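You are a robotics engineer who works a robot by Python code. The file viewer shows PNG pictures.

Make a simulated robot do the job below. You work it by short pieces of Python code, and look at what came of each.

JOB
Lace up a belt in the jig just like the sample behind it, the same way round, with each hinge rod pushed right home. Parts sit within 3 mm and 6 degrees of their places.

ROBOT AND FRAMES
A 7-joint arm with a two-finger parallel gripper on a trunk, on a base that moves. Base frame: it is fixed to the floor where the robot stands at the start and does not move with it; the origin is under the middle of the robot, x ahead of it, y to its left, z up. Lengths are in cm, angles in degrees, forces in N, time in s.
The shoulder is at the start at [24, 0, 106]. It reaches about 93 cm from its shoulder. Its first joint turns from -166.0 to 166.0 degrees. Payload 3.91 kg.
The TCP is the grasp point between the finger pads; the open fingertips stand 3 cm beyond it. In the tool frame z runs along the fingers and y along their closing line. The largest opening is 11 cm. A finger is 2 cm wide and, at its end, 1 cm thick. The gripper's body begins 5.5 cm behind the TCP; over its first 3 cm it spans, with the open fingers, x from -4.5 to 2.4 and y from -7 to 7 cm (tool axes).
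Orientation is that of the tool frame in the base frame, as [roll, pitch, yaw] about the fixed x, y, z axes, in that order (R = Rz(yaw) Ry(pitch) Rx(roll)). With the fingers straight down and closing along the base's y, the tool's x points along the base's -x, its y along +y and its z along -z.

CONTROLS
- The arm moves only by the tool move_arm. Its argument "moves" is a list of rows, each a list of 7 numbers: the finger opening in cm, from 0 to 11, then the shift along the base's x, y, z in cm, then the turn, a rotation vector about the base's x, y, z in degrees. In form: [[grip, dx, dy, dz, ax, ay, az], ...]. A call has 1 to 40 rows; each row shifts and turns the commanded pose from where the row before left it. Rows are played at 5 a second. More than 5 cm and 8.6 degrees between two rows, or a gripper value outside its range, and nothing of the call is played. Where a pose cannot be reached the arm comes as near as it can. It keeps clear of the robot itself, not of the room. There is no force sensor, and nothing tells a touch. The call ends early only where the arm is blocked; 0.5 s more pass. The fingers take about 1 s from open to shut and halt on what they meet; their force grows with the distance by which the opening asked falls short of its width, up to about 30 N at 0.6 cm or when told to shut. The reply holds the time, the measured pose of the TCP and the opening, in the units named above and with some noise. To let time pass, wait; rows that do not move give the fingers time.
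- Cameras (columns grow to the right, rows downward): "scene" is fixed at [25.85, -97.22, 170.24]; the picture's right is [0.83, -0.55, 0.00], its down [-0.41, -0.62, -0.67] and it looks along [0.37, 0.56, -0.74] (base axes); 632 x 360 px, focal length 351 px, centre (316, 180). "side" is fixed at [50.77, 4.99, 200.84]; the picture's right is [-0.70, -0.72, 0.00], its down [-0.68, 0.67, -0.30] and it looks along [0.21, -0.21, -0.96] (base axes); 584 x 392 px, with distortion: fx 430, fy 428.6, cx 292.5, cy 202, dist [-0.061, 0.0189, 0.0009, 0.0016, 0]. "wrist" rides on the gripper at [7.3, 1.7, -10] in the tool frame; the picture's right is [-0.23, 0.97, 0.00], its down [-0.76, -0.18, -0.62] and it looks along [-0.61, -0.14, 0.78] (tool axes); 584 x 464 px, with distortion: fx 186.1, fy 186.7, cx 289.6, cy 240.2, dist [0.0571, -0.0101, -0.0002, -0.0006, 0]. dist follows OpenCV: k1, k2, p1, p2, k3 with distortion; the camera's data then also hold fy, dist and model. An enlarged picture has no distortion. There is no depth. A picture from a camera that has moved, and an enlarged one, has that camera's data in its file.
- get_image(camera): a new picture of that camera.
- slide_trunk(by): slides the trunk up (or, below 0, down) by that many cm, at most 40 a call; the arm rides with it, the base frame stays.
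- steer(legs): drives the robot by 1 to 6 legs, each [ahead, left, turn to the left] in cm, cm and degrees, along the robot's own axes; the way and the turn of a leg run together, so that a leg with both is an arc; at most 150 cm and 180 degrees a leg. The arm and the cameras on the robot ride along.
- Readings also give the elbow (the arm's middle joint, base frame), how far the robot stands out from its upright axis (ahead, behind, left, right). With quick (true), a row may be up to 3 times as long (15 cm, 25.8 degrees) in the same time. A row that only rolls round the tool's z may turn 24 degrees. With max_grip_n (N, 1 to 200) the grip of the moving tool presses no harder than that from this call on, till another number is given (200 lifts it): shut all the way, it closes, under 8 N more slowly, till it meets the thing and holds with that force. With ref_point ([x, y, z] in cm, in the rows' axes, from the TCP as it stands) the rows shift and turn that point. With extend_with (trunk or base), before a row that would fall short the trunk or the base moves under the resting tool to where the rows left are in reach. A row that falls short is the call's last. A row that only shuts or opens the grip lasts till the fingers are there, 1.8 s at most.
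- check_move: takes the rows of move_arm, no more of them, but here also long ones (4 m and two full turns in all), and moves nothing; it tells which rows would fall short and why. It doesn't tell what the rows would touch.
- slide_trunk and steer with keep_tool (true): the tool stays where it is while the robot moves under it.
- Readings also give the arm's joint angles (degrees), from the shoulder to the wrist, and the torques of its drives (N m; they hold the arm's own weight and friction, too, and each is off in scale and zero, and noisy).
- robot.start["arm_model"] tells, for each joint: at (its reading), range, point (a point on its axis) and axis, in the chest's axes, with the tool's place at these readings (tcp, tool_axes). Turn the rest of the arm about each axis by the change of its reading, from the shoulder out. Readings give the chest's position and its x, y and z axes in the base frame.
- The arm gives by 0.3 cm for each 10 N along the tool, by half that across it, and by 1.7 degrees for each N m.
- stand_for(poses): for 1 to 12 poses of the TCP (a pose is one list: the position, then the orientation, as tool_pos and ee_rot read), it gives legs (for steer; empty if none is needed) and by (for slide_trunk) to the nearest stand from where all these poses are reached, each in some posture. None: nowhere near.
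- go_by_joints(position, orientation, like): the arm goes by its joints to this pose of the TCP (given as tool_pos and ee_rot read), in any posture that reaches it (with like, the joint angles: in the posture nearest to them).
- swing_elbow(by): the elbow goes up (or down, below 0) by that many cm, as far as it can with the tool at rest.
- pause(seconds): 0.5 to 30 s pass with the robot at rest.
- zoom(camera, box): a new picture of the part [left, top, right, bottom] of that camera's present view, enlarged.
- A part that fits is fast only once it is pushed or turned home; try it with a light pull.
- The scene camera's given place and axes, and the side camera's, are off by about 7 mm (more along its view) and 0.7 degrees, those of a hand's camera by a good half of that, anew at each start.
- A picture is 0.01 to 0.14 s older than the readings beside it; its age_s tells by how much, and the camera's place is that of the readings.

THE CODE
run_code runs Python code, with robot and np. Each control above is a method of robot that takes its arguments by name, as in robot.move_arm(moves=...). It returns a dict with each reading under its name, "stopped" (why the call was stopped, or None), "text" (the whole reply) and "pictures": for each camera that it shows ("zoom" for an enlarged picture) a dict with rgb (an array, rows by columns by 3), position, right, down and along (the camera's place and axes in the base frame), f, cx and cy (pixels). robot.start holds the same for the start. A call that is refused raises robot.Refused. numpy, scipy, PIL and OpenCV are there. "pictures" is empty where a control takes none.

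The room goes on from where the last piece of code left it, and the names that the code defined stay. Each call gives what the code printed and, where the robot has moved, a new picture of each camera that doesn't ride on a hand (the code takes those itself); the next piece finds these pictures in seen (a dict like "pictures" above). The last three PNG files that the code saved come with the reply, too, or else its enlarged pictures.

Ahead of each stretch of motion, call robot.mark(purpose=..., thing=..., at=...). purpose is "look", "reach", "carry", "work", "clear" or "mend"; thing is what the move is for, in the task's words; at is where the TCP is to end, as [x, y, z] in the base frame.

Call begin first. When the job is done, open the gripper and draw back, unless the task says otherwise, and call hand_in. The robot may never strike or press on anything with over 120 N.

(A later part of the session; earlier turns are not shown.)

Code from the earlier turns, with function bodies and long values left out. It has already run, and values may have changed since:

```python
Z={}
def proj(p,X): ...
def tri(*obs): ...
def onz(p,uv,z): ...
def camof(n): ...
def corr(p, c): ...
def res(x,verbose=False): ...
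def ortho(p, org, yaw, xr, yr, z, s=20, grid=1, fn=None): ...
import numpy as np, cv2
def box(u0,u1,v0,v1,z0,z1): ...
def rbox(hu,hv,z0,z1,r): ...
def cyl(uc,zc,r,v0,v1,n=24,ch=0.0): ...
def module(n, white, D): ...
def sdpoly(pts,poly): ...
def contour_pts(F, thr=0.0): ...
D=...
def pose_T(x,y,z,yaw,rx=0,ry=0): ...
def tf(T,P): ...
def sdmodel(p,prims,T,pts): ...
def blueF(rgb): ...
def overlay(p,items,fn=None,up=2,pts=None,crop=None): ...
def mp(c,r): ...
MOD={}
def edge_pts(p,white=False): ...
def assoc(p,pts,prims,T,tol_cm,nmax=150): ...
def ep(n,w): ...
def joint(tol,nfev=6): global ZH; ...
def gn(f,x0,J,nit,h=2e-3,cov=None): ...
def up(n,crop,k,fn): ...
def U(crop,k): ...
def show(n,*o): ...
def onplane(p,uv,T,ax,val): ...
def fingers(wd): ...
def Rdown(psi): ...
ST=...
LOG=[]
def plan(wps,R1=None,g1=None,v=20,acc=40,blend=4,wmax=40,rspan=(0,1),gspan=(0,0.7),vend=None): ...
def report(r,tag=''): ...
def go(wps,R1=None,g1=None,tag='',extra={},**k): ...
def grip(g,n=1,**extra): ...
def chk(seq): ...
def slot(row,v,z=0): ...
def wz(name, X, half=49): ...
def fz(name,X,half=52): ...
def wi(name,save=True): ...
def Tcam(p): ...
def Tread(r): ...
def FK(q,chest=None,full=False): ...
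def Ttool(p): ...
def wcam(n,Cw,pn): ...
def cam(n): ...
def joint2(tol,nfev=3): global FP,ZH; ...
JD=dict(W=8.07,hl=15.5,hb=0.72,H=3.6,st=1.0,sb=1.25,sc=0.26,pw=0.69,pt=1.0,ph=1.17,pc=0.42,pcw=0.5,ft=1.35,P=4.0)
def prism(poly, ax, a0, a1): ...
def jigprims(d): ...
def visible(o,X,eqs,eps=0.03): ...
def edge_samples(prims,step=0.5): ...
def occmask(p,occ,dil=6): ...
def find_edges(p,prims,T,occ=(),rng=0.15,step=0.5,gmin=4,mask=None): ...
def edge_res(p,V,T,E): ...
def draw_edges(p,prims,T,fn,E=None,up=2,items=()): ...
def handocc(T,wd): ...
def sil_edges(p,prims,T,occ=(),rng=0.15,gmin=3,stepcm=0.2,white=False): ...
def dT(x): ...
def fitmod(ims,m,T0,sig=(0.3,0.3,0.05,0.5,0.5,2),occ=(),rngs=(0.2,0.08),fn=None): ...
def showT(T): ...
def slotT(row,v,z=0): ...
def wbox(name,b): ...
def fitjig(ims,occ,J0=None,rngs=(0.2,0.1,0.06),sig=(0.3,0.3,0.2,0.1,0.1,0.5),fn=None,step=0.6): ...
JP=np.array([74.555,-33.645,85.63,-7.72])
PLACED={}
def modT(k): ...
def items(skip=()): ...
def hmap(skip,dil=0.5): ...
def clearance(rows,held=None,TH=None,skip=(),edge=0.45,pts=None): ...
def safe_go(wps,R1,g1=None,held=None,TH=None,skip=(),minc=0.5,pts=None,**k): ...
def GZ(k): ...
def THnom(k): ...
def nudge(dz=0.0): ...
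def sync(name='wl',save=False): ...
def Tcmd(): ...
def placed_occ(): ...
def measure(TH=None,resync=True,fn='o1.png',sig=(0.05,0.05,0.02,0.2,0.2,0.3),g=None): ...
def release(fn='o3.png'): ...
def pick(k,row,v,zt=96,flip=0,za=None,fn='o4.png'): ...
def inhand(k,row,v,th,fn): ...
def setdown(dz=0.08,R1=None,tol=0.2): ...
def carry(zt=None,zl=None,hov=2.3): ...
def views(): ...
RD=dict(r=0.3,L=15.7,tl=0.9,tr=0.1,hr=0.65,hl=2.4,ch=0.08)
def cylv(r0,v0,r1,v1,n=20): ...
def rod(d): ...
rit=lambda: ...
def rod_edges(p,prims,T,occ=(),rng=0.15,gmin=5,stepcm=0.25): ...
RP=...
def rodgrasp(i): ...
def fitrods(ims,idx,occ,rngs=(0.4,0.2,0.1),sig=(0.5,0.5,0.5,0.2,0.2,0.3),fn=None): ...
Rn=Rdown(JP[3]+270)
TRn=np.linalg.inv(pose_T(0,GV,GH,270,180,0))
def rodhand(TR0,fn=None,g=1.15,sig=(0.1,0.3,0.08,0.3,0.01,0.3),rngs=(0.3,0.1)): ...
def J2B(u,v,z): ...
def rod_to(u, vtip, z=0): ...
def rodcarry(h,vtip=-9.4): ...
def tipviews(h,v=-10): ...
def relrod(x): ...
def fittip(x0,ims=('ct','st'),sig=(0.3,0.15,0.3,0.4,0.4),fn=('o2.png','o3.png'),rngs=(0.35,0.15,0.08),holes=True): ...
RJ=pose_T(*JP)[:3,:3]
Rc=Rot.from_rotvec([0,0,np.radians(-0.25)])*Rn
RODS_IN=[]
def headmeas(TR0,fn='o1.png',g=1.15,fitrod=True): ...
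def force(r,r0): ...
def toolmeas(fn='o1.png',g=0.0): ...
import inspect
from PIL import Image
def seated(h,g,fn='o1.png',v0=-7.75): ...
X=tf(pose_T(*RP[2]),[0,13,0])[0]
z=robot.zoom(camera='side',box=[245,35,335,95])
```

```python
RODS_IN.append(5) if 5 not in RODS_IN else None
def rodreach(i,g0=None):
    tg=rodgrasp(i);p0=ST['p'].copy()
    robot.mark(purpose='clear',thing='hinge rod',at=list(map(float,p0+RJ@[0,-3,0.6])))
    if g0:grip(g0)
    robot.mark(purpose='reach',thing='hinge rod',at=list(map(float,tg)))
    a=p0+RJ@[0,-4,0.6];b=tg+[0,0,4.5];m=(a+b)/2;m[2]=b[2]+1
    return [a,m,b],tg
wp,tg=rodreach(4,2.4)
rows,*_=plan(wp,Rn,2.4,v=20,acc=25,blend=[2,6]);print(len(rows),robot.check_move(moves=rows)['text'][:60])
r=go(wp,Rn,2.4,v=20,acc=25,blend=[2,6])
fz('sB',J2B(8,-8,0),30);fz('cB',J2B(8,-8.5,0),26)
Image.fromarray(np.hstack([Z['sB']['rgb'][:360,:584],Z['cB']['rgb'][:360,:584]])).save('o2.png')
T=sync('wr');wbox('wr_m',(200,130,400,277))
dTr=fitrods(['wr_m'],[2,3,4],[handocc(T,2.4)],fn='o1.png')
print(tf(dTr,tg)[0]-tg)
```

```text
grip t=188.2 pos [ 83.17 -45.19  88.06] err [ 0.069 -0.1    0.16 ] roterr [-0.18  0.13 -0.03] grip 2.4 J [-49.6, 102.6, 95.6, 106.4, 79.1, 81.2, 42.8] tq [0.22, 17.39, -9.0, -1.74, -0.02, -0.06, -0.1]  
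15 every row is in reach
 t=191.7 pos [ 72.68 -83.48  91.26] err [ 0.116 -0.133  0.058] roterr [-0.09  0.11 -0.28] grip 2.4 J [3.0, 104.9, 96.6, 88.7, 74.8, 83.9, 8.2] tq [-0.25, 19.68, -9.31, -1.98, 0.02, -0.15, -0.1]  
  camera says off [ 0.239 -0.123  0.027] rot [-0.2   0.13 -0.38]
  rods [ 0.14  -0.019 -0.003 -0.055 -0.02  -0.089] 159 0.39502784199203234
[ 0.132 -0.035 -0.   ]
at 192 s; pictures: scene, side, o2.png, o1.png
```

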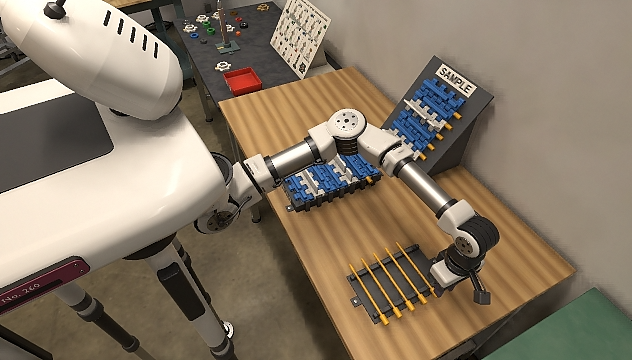

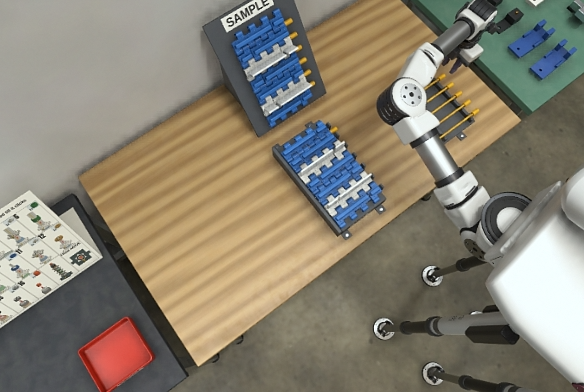

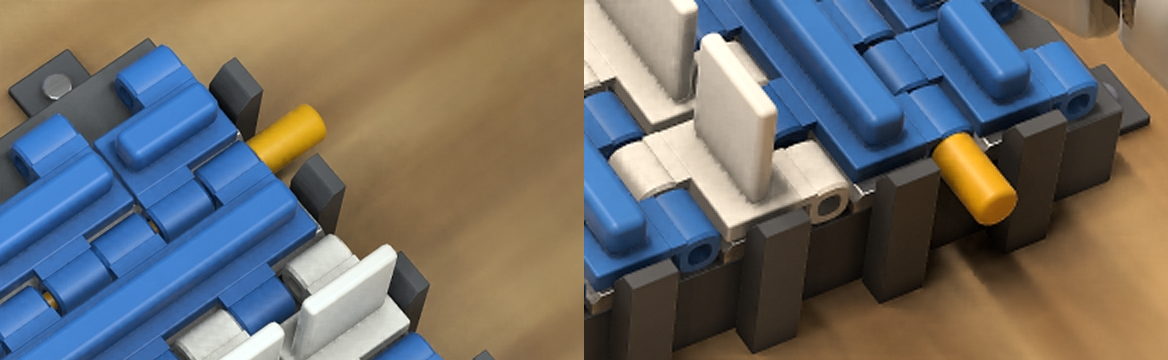

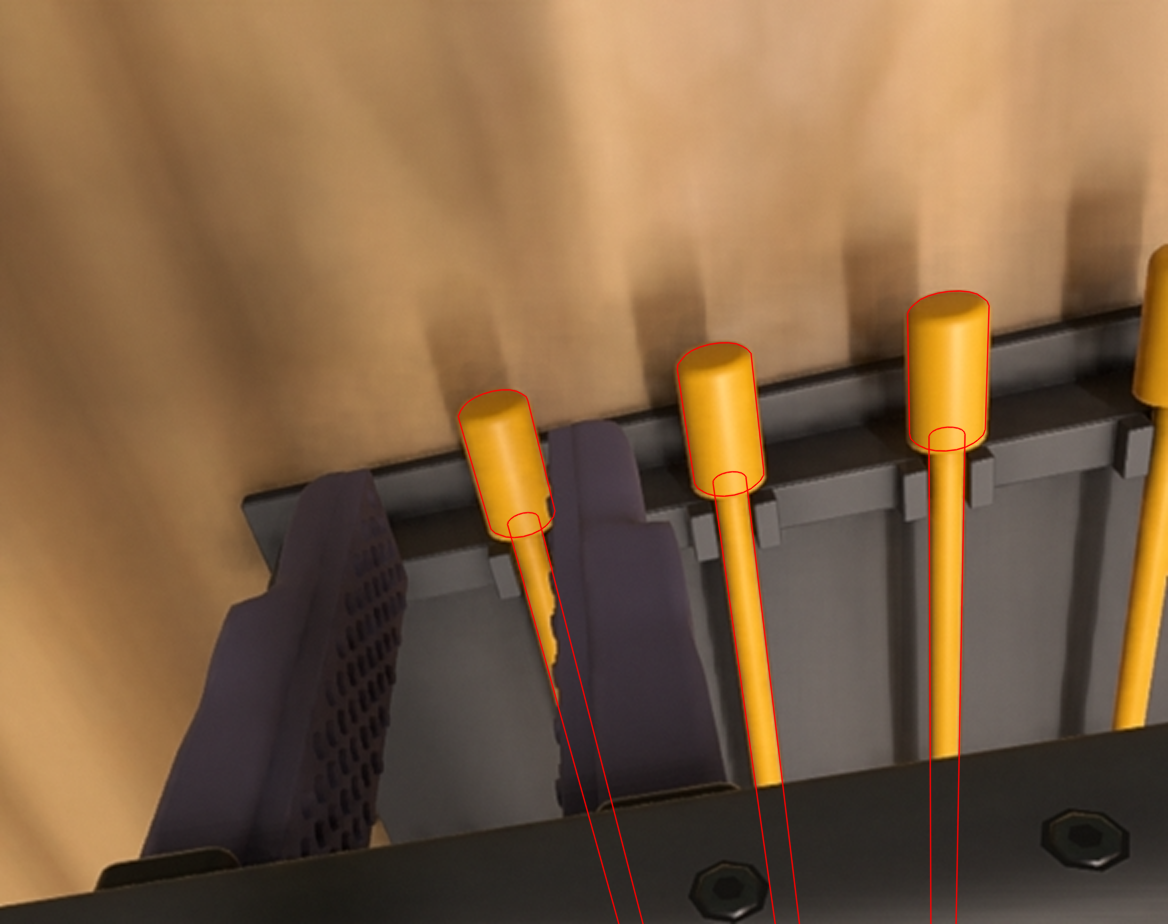

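```python
go([tg],Rn,v=8,acc=15)
r=grip(0)
TR=rodhand(TRn@pose_T(0,-0.06,0,0),'o1.png',1.15,sig=(0.05,0.2,0.01,0.3,0.01,0.3))
assert 0.95<r['opening']<1.3 if 'opening' in r else True
rodcarry(4)
tipviews(4)
x=fittip([6,-9.4,0,0,0])
```

```text
t=193.1 pos [ 72.62 -83.52  86.65] err [ 0.056 -0.173 -0.052] roterr [-0.09  0.11  0.12] grip 2.4 J [3.4, 101.6, 99.9, 89.4, 78.0, 80.4, 6.8] tq [-0.72, 19.59, -9.05, -1.73, 0.05, -0.16, -0.11]  
grip t=193.9 pos [ 72.62 -83.52  86.64] err [ 0.056 -0.173 -0.062] roterr [-0.09  0.11  0.12] grip 1.1 J [3.4, 101.6, 99.9, 89.4, 78.0, 80.4, 6.8] tq [-0.08, 19.56, -9.26, -1.91, -0.02, -0.06, -0.1]  
  camera says off [ 0.086 -0.259 -0.014] rot [-0.1   0.2   0.19]
  rod in hand [0.02  0.182 0.001 0.001 0.    0.002] 29
 t=197.0 pos [ 76.86 -61.85  87.88] err [ 0.064 -0.221  0.001] roterr [-0.09  0.11  0.12] grip 1.1 J [-30.2, 104.8, 96.4, 110.8, 78.1, 78.9, 19.1] tq [0.14, 16.62, -9.08, -2.09, -0.07, 0.0, -0.03]  
  tip [ 6.139 -9.353 -0.241  0.349 -0.087] sd [0.095 0.124 0.173 0.221 0.366] [132, 0]
at 197 s; pictures: scene, side, o1.png, o2.png, o3.png
```

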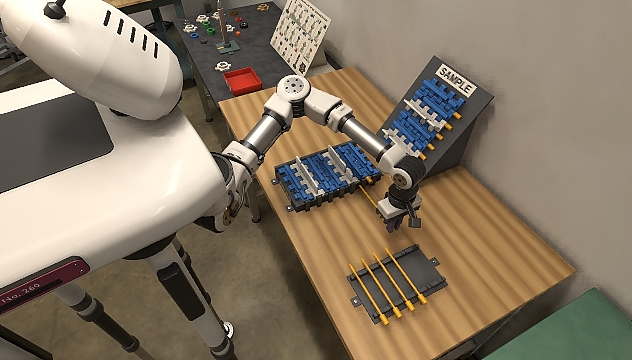

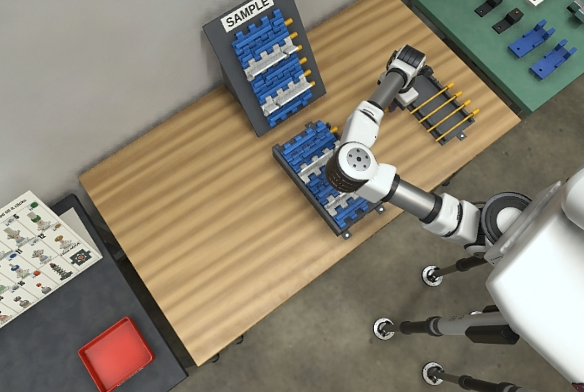

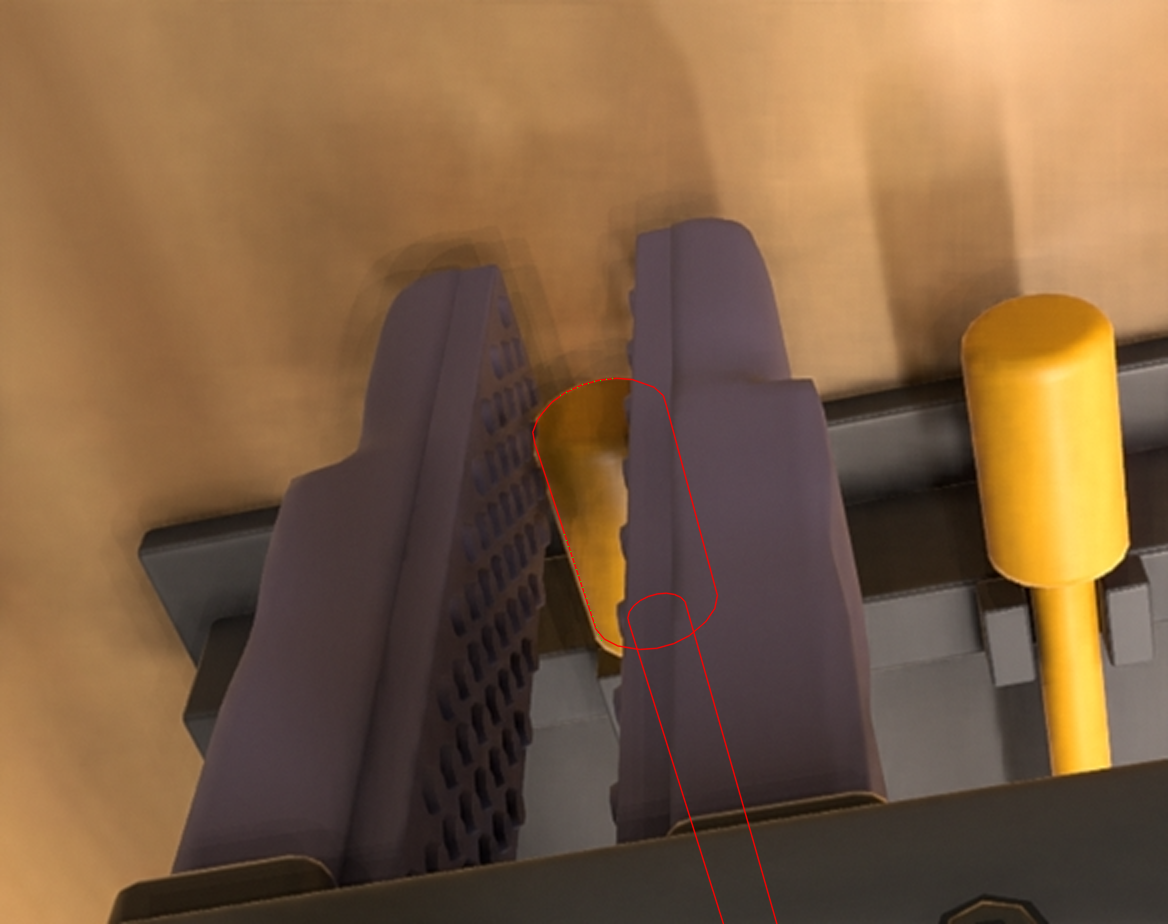

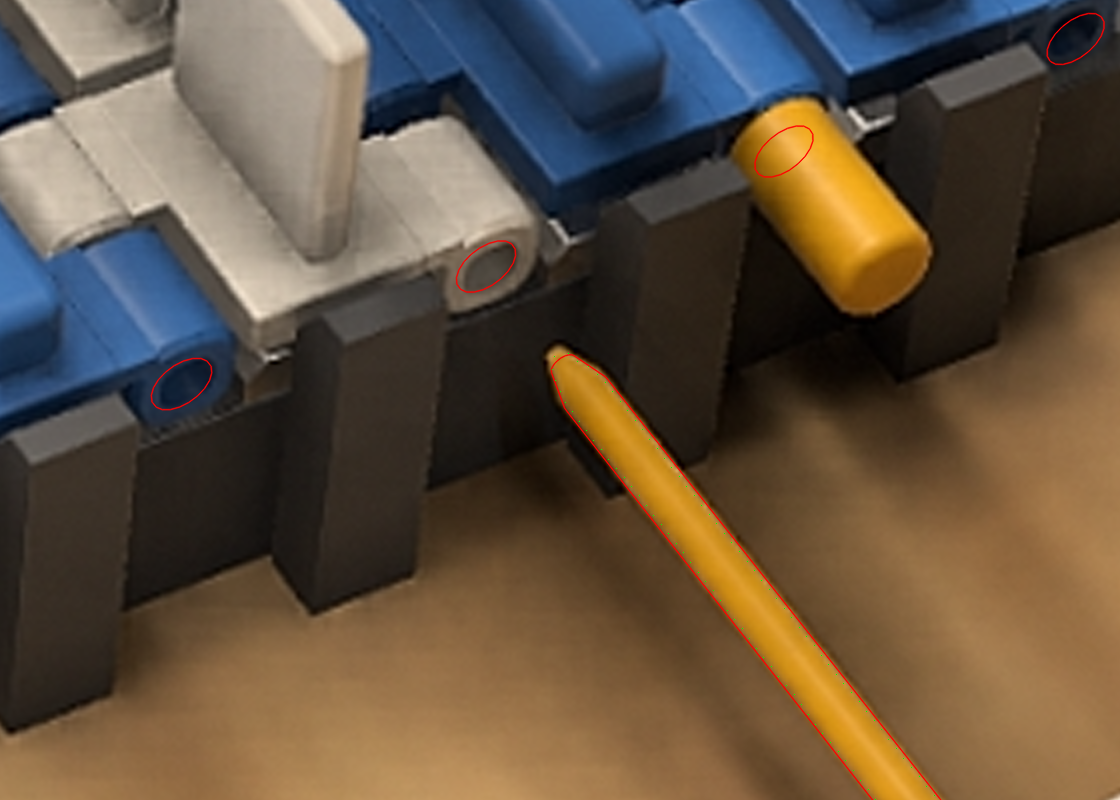

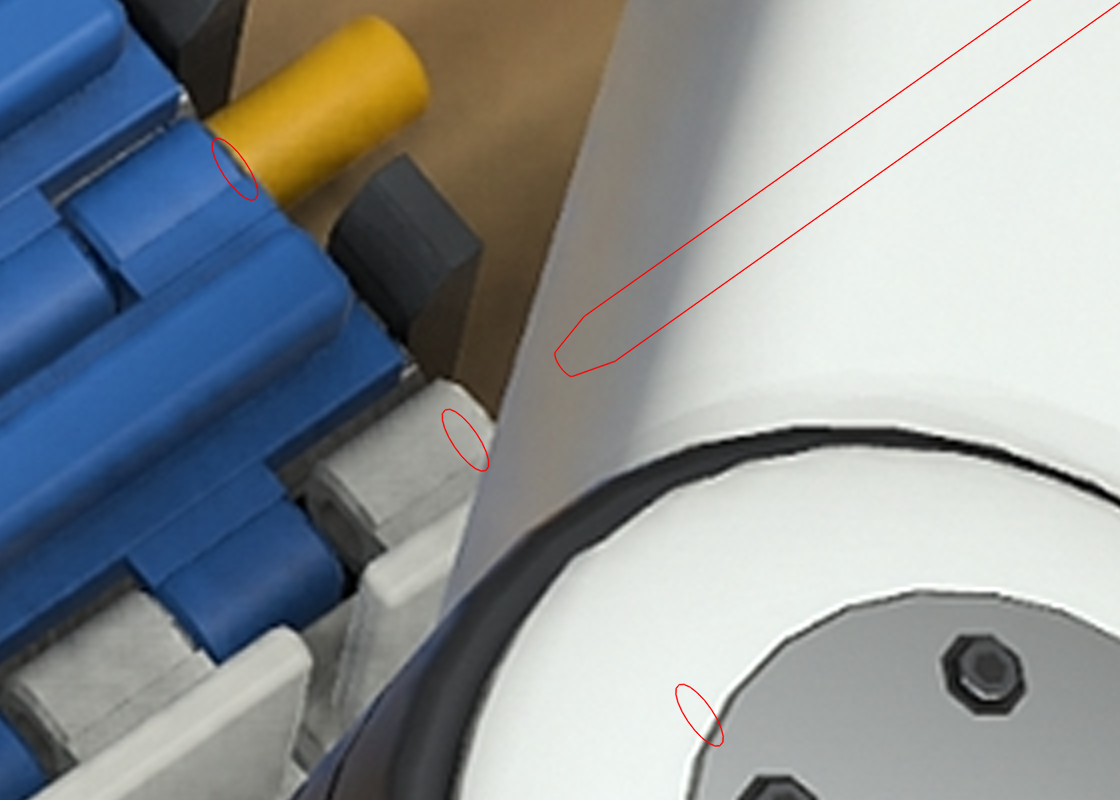

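```python
rfree=ST['last']
def jig(p): return (np.array(p)-np.array(JP[:3]))@RJ
print(jig(ST['p']))
e=ST['p']+RJ@[0,5.0,0]
robot.mark(purpose='work',thing='hinge rod for rows 5 and 6',at=list(map(float,ST['p']+RJ@[0,17,0])))
r=go([e],Rn,v=4.5,acc=12)
force(r,rfree)
TR2=rodhand(TR,None,1.15,sig=(0.05,0.3,0.01,0.3,0.01,0.3))
fz('ct',J2B(6,-8,0),40);Image.fromarray(Z['ct']['rgb']).resize((1264,720),Image.LANCZOS).save('o1.png')
```

```text
[  5.98  -27.429   2.249]
 t=198.8 pos [ 77.5  -56.89  87.87] err [ 0.032 -0.216 -0.009] roterr [-0.09  0.11  0.12] grip 1.1 J [-37.4, 104.9, 96.0, 113.3, 78.3, 78.7, 23.8] tq [-0.72, 16.44, -9.08, -2.4, -0.05, 0.06, -0.05]  
  push by the arm (u,v,z) N [0.1 0.5 0.3]
  camera says off [ 0.151 -0.277 -0.03 ] rot [-0.04  0.12  0.07]
  rod in hand [ 0.033  0.183  0.001  0.017 -0.    -0.002] 29
at 199 s; pictures: scene, side, o1.png
```

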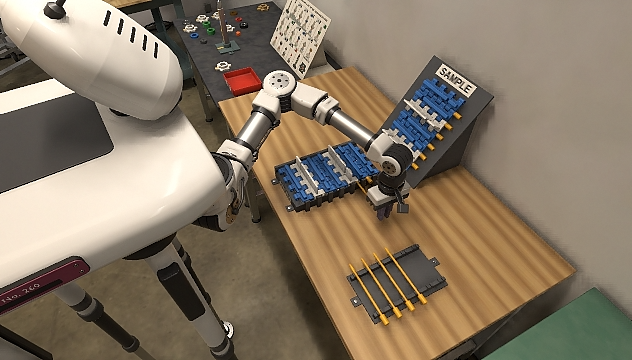

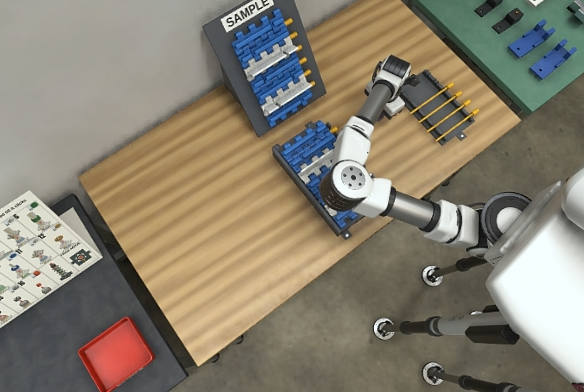

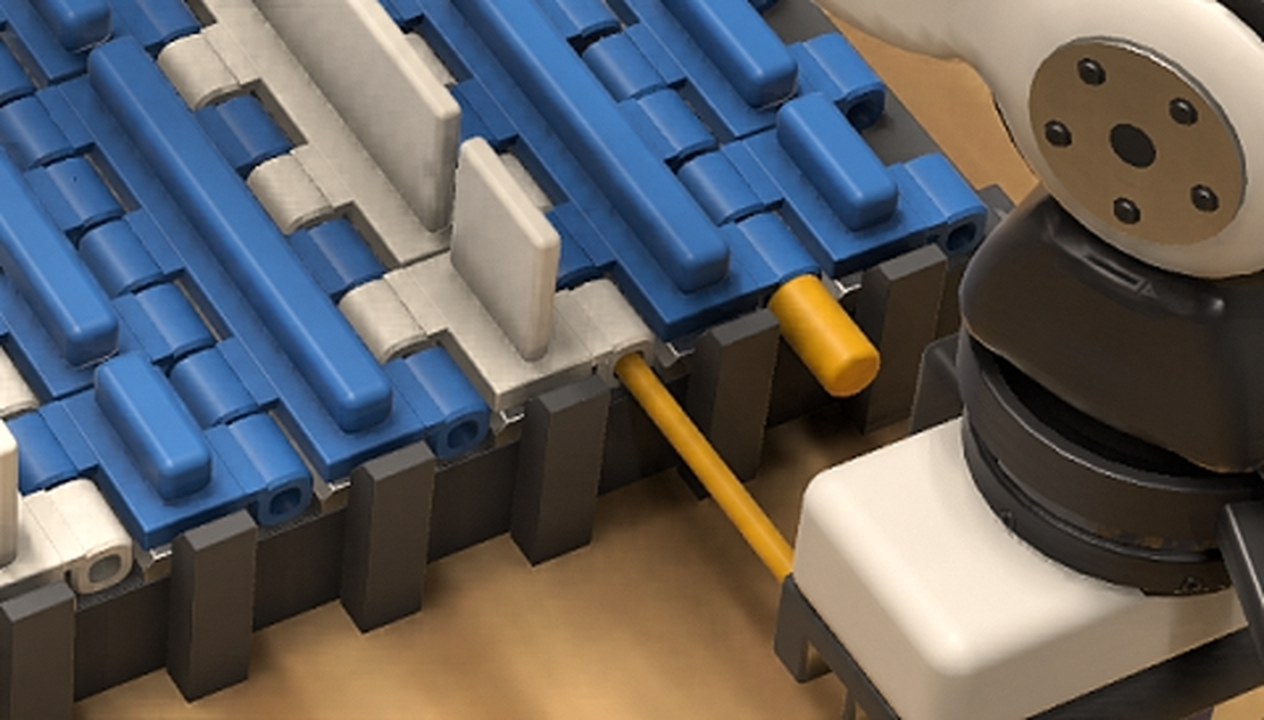

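```python
e=J2B(5.97,-10.33,2.26)
r=go([e],Rc,v=6,acc=10)
force(r,rfree)
TR2=rodhand(TR,None,1.15,sig=(0.05,0.3,0.01,0.3,0.01,0.3))
Tj=seated(4,1.15,v0=-7.9)
Image.fromarray(Z['wq_m']['rgb']).resize((1168,928)).save('o2.png')
fz('ct',J2B(6,-8,0),26);Image.fromarray(Z['ct']['rgb']).resize((1264,720),Image.LANCZOS).save('o3.png')
```

```text
t=202.0 pos [ 79.04 -44.84  87.89] err [-0.043 -0.157  0.   ] roterr [-0.18  0.13 -0.03] grip 1.1 J [-54.1, 104.6, 95.4, 115.0, 78.7, 79.1, 39.0] tq [-0.38, 15.63, -8.82, -1.74, -0.04, -0.07, -0.07]  
  push by the arm (u,v,z) N [ 0.2 -0.1 -1.5]
  camera says off [-0.128  0.057 -0.033] rot [-0.15  0.09 -0.02]
  rod in hand [ 0.024  0.188  0.001  0.012  0.    -0.017] 20
  camera says off [-0.128  0.057 -0.033] rot [-0.15  0.09 -0.02]
  jig [-0.05   0.032 -0.053  0.072 -0.182 -0.068] n 328 med px 0.49
  finger front in jig [ 5.899 -9.341  0.021] | seen tool - cmd (jig axes) [-0.064  0.018  0.015]
  shoulder in jig [ 5.929 -7.672 -0.     0.002 -0.    -0.007] 19
at 202 s; pictures: scene, side, o1.png, o2.png, o3.png
```

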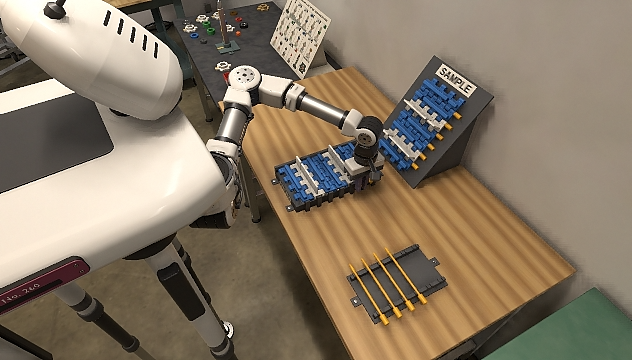

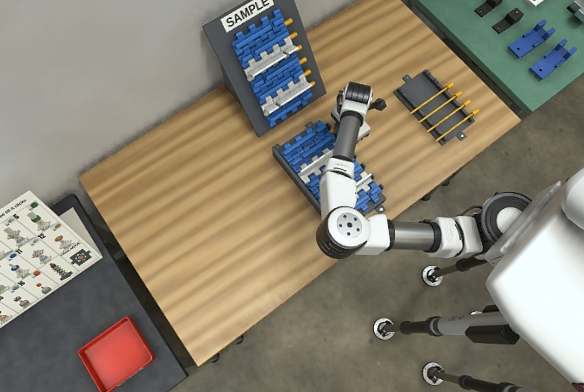

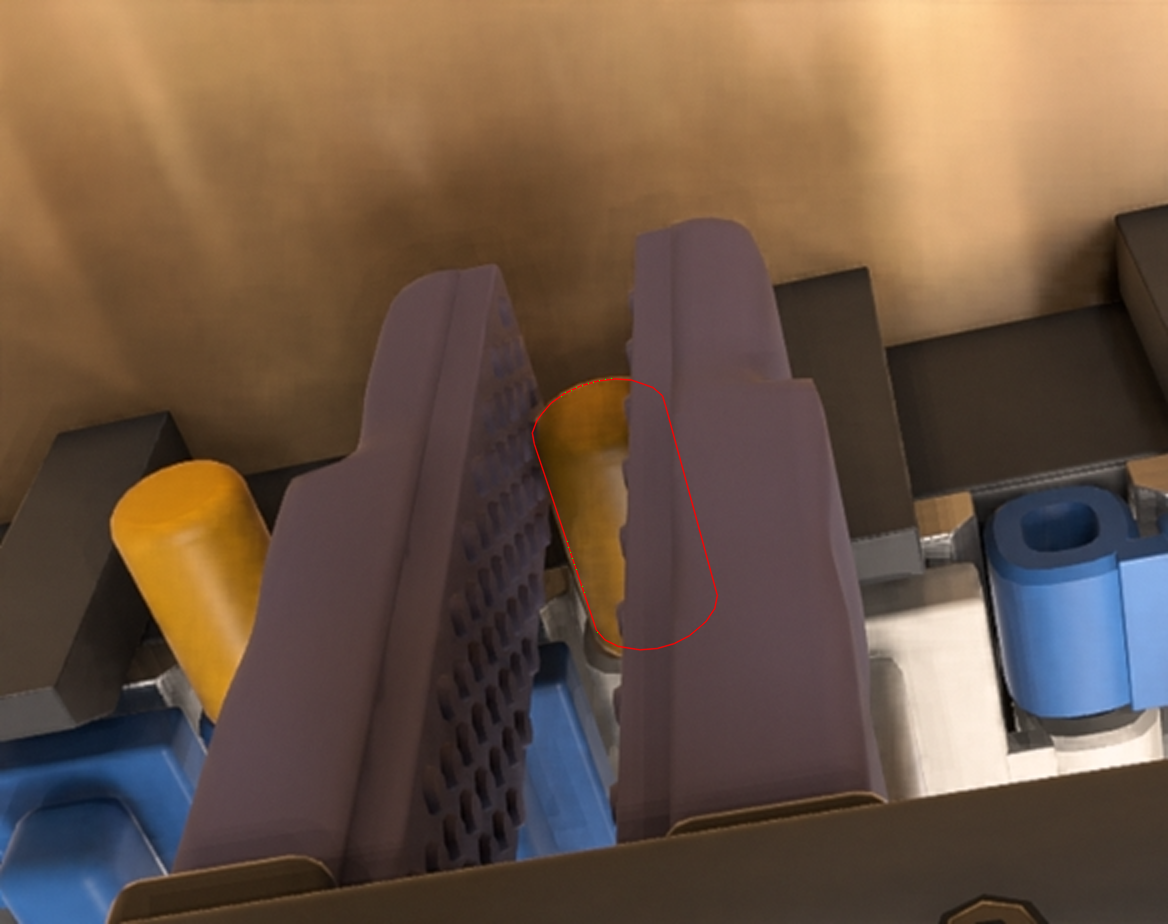

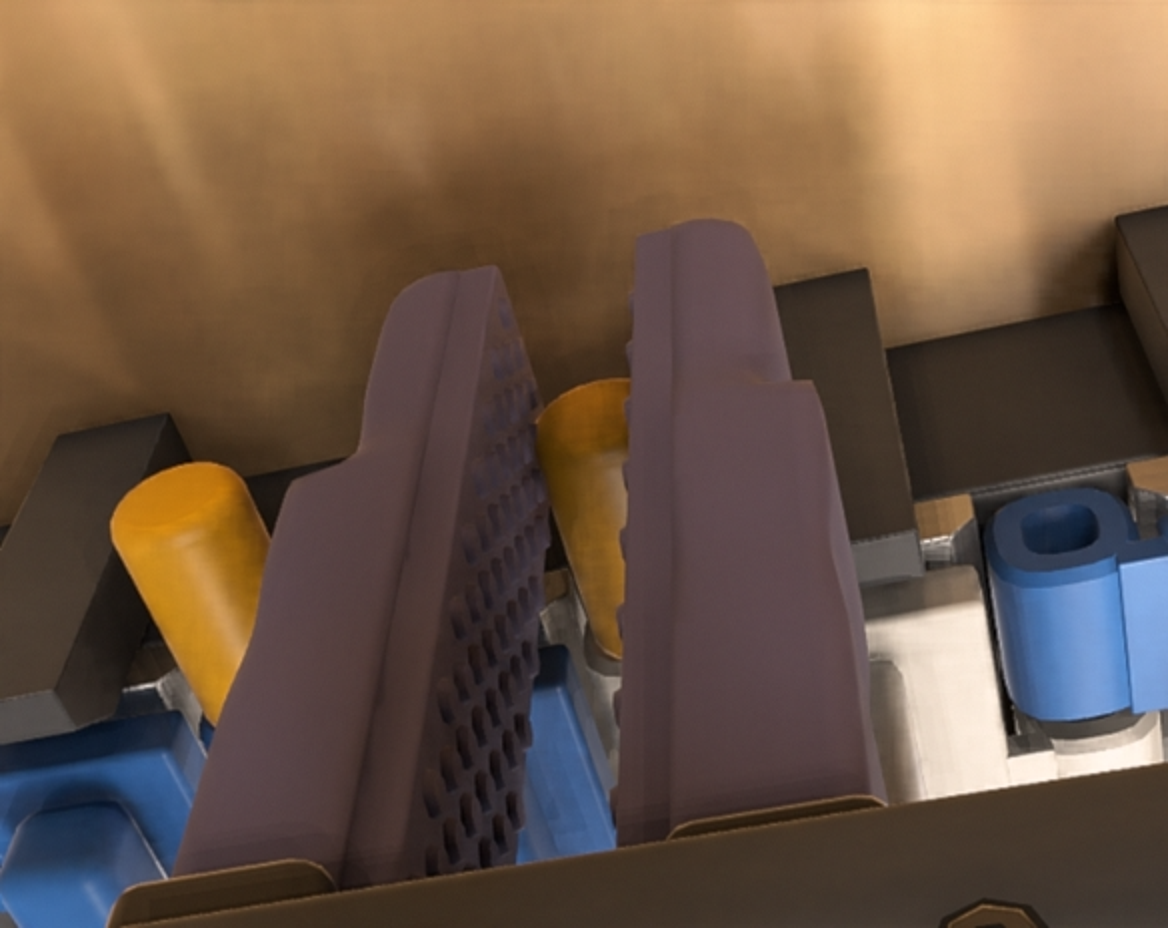

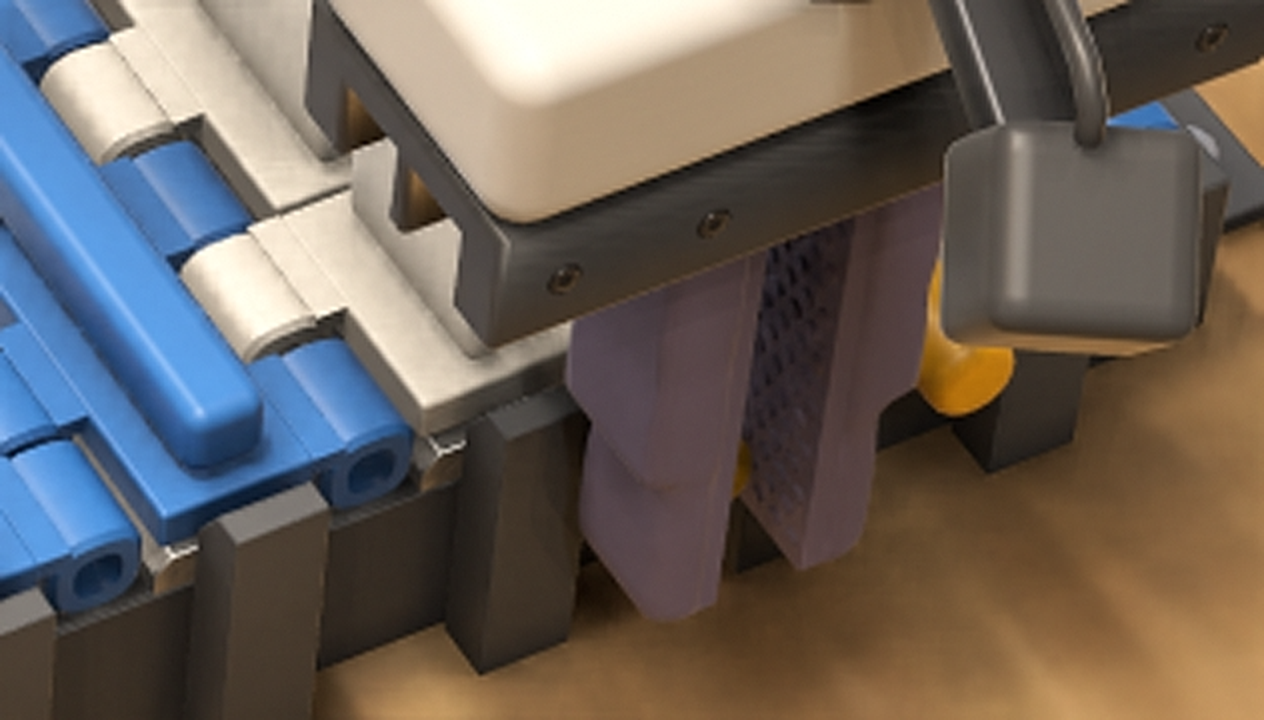

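```python
r4=r;Z['pre']=Z['wq_m']
r=go([ST['p']+RJ@[0.03,0.22,0]],Rc,v=2,acc=8)
force(r,r4)
Tj=seated(4,1.15,v0=-7.8)
Image.fromarray(Z['wq_m']['rgb']).resize((1168,928)).save('o2.png')
for n in (2,6):
    m=module(n,False,D);print(n,[ (np.min(np.array(P),0).round(2),np.max(np.array(P),0).round(2)) for P in m][:4])
```

```text
t=202.5 pos [ 79.06 -44.8   88.01] err [-0.083 -0.331  0.12 ] roterr [-0.18  0.13 -0.13] grip 1.1 J [-54.1, 104.5, 95.4, 114.8, 78.6, 79.1, 39.2] tq [-1.87, 15.49, -8.32, -2.67, 0.24, 0.34, -0.05]  
  push by the arm (u,v,z) N [-0.   2.4 -0. ]
  camera says off [-0.027 -0.129 -0.036] rot [-0.26  0.09 -0.09]
  jig [ 0.033  0.009 -0.083  0.024 -0.205 -0.09 ] n 325 med px 0.46
  finger front in jig [ 5.976 -9.271  0.036] | seen tool - cmd (jig axes) [-0.018 -0.13   0.03 ]
  shoulder in jig [ 6.006 -7.595  0.001  0.002 -0.    -0.004] 16
2 [(array([-1.14, -3.9 ,  0.04]), array([1.14, 3.9 , 0.62])), (array([-2.71,  2.09, -0.7 ]), array([-1.3,  3.9,  0.7])), (array([-2.  ,  2.09,  0.04]), array([-1.03,  3.9 ,  0.62])), (array([ 1.3,  0.1, -0.7]), array([2.71, 1.9 , 0.7 ]))]
6 [(array([ -1.14, -11.89,   0.04]), array([ 1.14, 11.89,  0.62])), (array([-2.71, 10.08, -0.7 ]), array([-1.3 , 11.89,  0.7 ])), (array([-2.  , 10.08,  0.04]), array([-1.03, 11.89,  0.62])), (array([ 1.3 ,  8.08, -0.7 ]), array([2.71, 9.89, 0.7 ]))]
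at 203 s; pictures: scene, side, o1.png, o2.png
```

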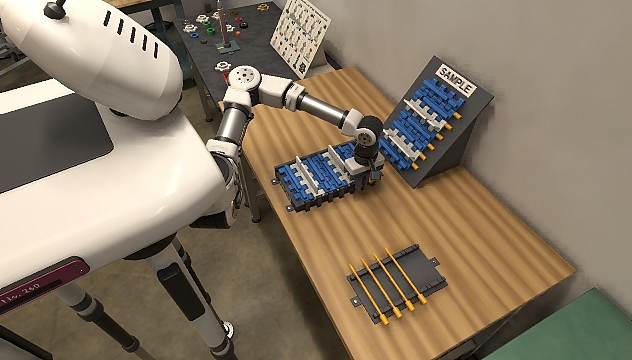

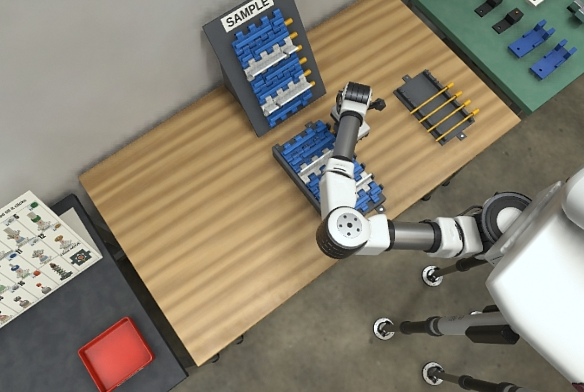

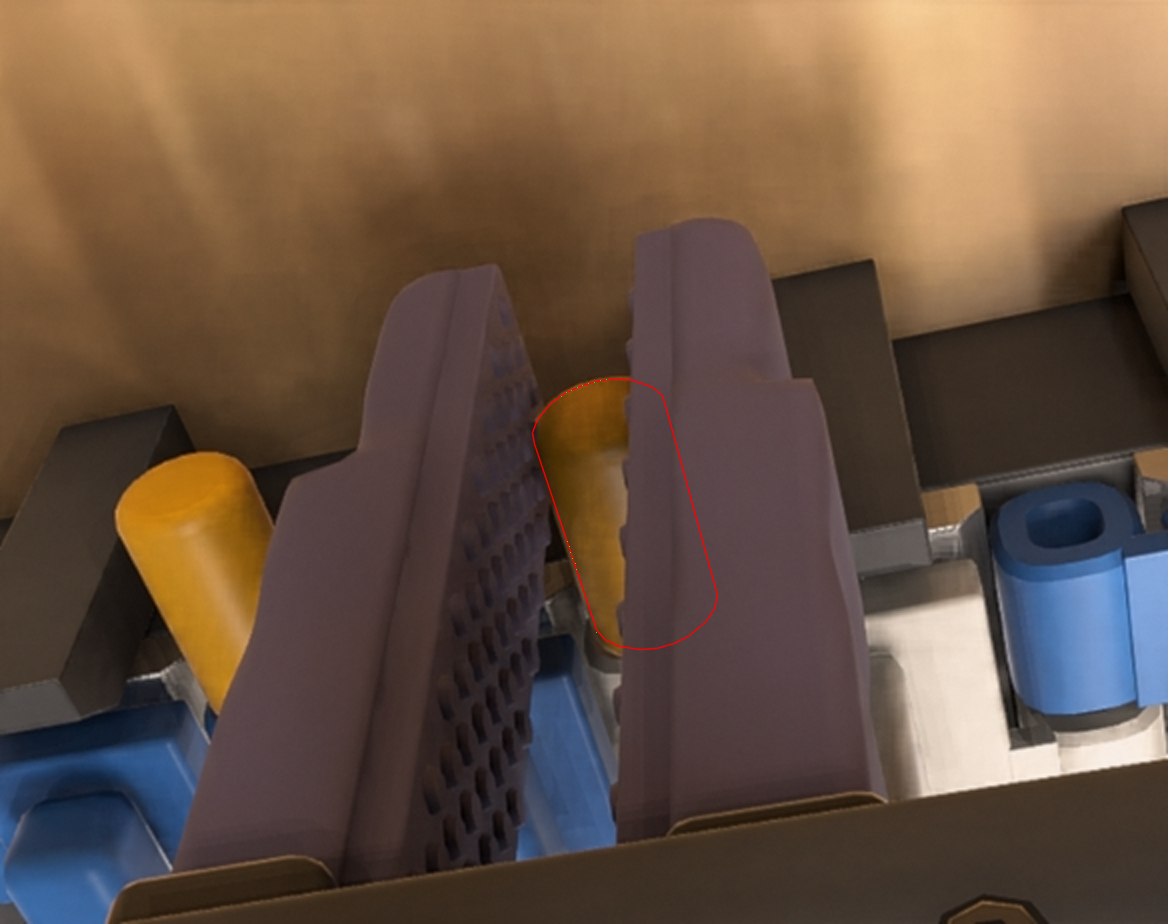

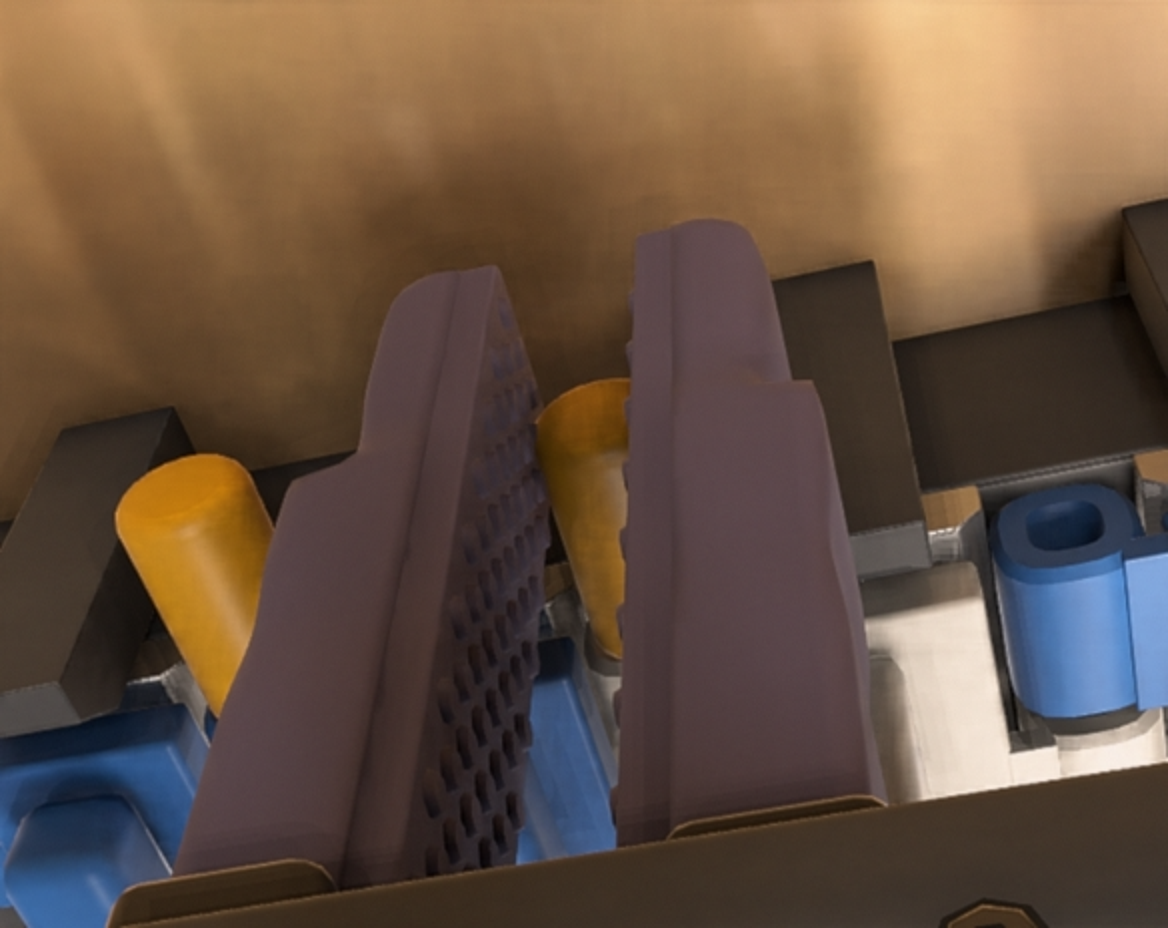

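```python
def relj(k): return np.linalg.inv(pose_T(*JP))@PLACED[k]
def modprim(k): return module(MOD[k]['n'],MOD[k]['w'],D)
def linesov(name,Tj,ks,dvs,fn,up=2,crop=None):
    p=cam(name);im=cv2.resize(p['rgb'],None,fx=up,fy=up,interpolation=cv2.INTER_CUBIC)
    for dv,col in zip(dvs,[(255,0,0),(0,255,0),(255,255,0)]):
        for k in ks:
            T=Tj@relj(k)@pose_T(0,dv,0,0);m=modprim(k);L=m[0][:,1].min()
            th=np.linspace(0,2*np.pi,40)
            c=[np.c_[2.0+D['kr']*np.cos(th),np.full(40,L),D['kr']*np.sin(th)],np.array([[-1.14,L+1.5,0.62],[-1.14,L,0.62],[1.14,L,0.62],[1.14,L,0.04],[-1.14,L,0.04],[-1.14,L,0.62]])]
            for P in c:
                q=(proj(p,tf(T,P))+0.5)*up-0.5
                cv2.polylines(im,[np.round(q*16).astype(np.int32)],False,col,1,cv2.LINE_AA,4)
    V=jigprims(JD)
    if crop is not None: im=im[crop[1]*up:crop[3]*up,crop[0]*up:crop[2]*up]
    Image.fromarray(im).save(fn)
wbox('wz1',(290,195,390,275));linesov('wz1',Tj,['WS2','L2','S3'],[0,0.3],'o1.png')
wbox('wz2',(190,205,290,285));linesov('wz2',Tj,['L5','S4'],[0,0.3],'o2.png')
wbox('wz3',(360,165,480,260));linesov('wz3',Tj,['L2','S3','WL1'],[0,0.3],'o3.png')
```

```text
at 203 s; pictures: o1.png, o2.png, o3.png
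```

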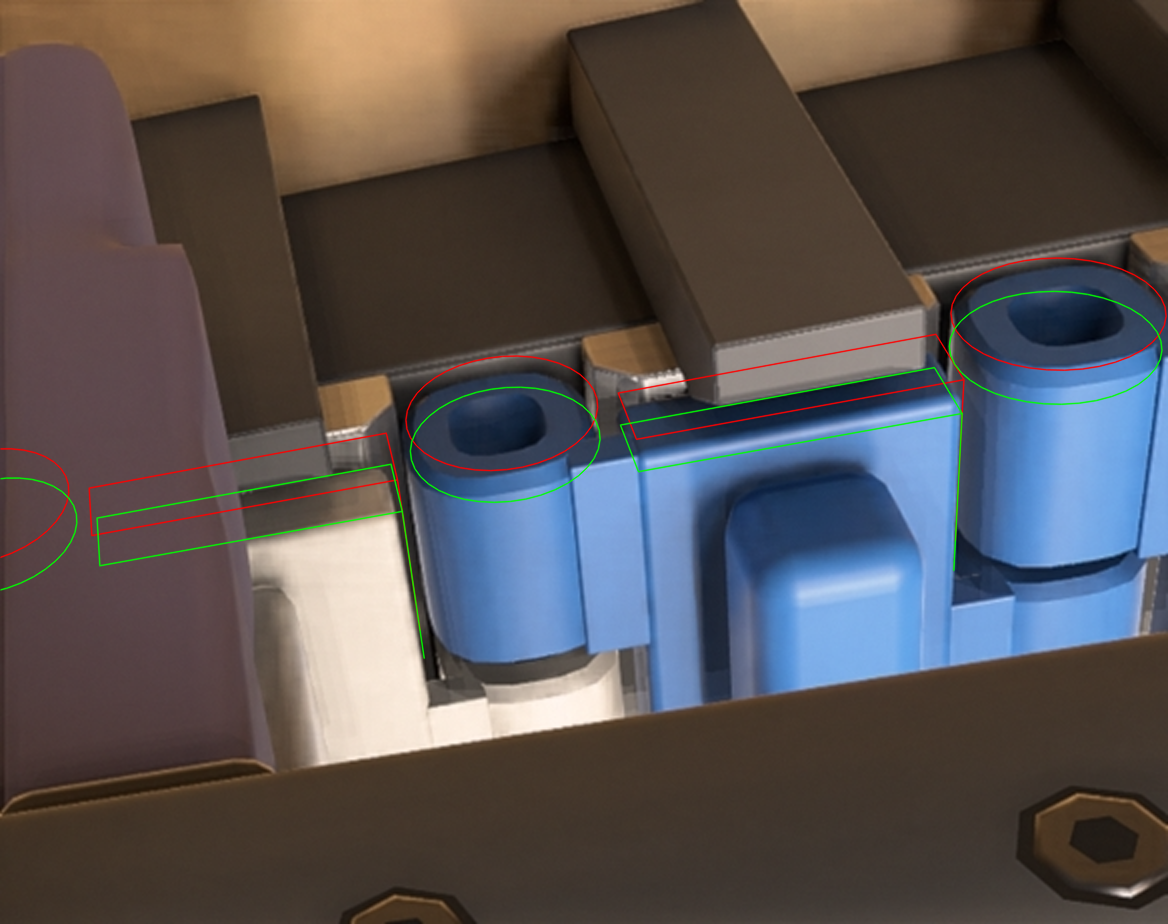

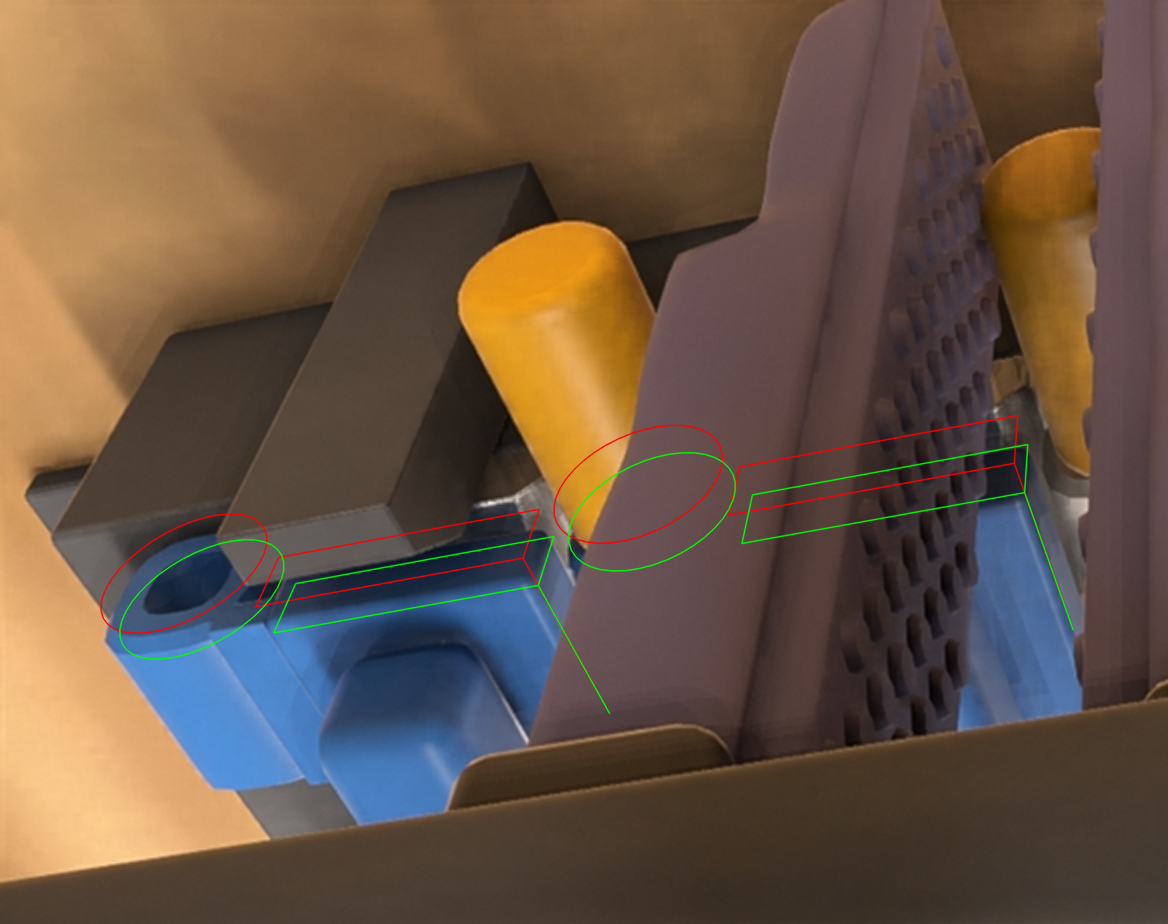

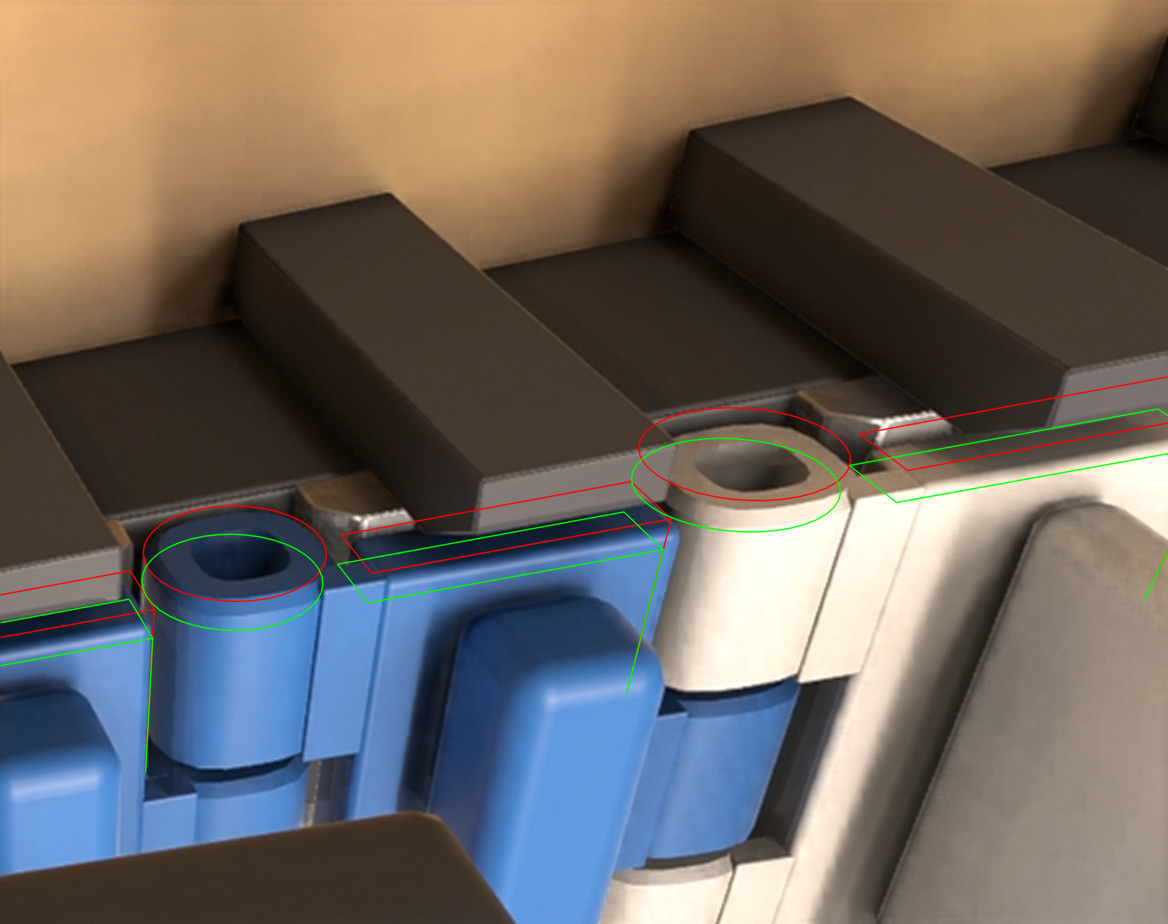

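```python
RODS_IN.append(4)
wp,tg=rodreach(3,2.4)
rows,*_=plan(wp,Rn,2.4,v=20,acc=25,blend=[2,6]);print(len(rows),robot.check_move(moves=rows)['text'][:60])
r=go(wp,Rn,2.4,v=20,acc=25,blend=[2,6])
T=sync('wr');wbox('wr_m',(200,130,400,277))
dTr=fitrods(['wr_m'],[1,2,3],[handocc(T,2.4)],fn=None)
print(tf(dTr,tg)[0]-tg)
fz('sB',J2B(8,-3,0),26);fz('sC',J2B(8,5,0),26);fz('sD',J2B(-4,0,0),48)
for n,f in (('sB','o1.png'),('sC','o2.png'),('sD','o3.png')):Image.fromarray(Z[n]['rgb']).resize((1168,784),Image.LANCZOS).save(f)
```

```text
grip t=203.4 pos [ 79.19 -44.64  87.88] err [ 0.047 -0.171 -0.01 ] roterr [-0.28  0.14 -0.03] grip 2.4 J [-54.2, 104.5, 95.4, 114.7, 78.6, 79.1, 39.4] tq [-0.63, 15.76, -8.52, -1.64, 0.02, -0.1, -0.04]  
15 every row is in reach
 t=206.9 pos [ 68.7  -82.95  91.13] err [-0.108 -0.129 -0.072] roterr [-0.09  0.11 -0.28] grip 2.4 J [2.1, 107.0, 96.9, 95.9, 73.6, 81.6, 2.3] tq [0.02, 17.79, -8.98, -2.4, 0.07, -0.13, -0.11]  
  camera says off [ 0.196  0.006 -0.068] rot [-0.02  0.06 -0.29]
  rods [ 0.236  0.11   0.006 -0.029 -0.001 -0.044] 154 0.3179374731912503
[0.246 0.079 0.007]
at 207 s; pictures: scene, side, o1.png, o2.png, o3.png
```

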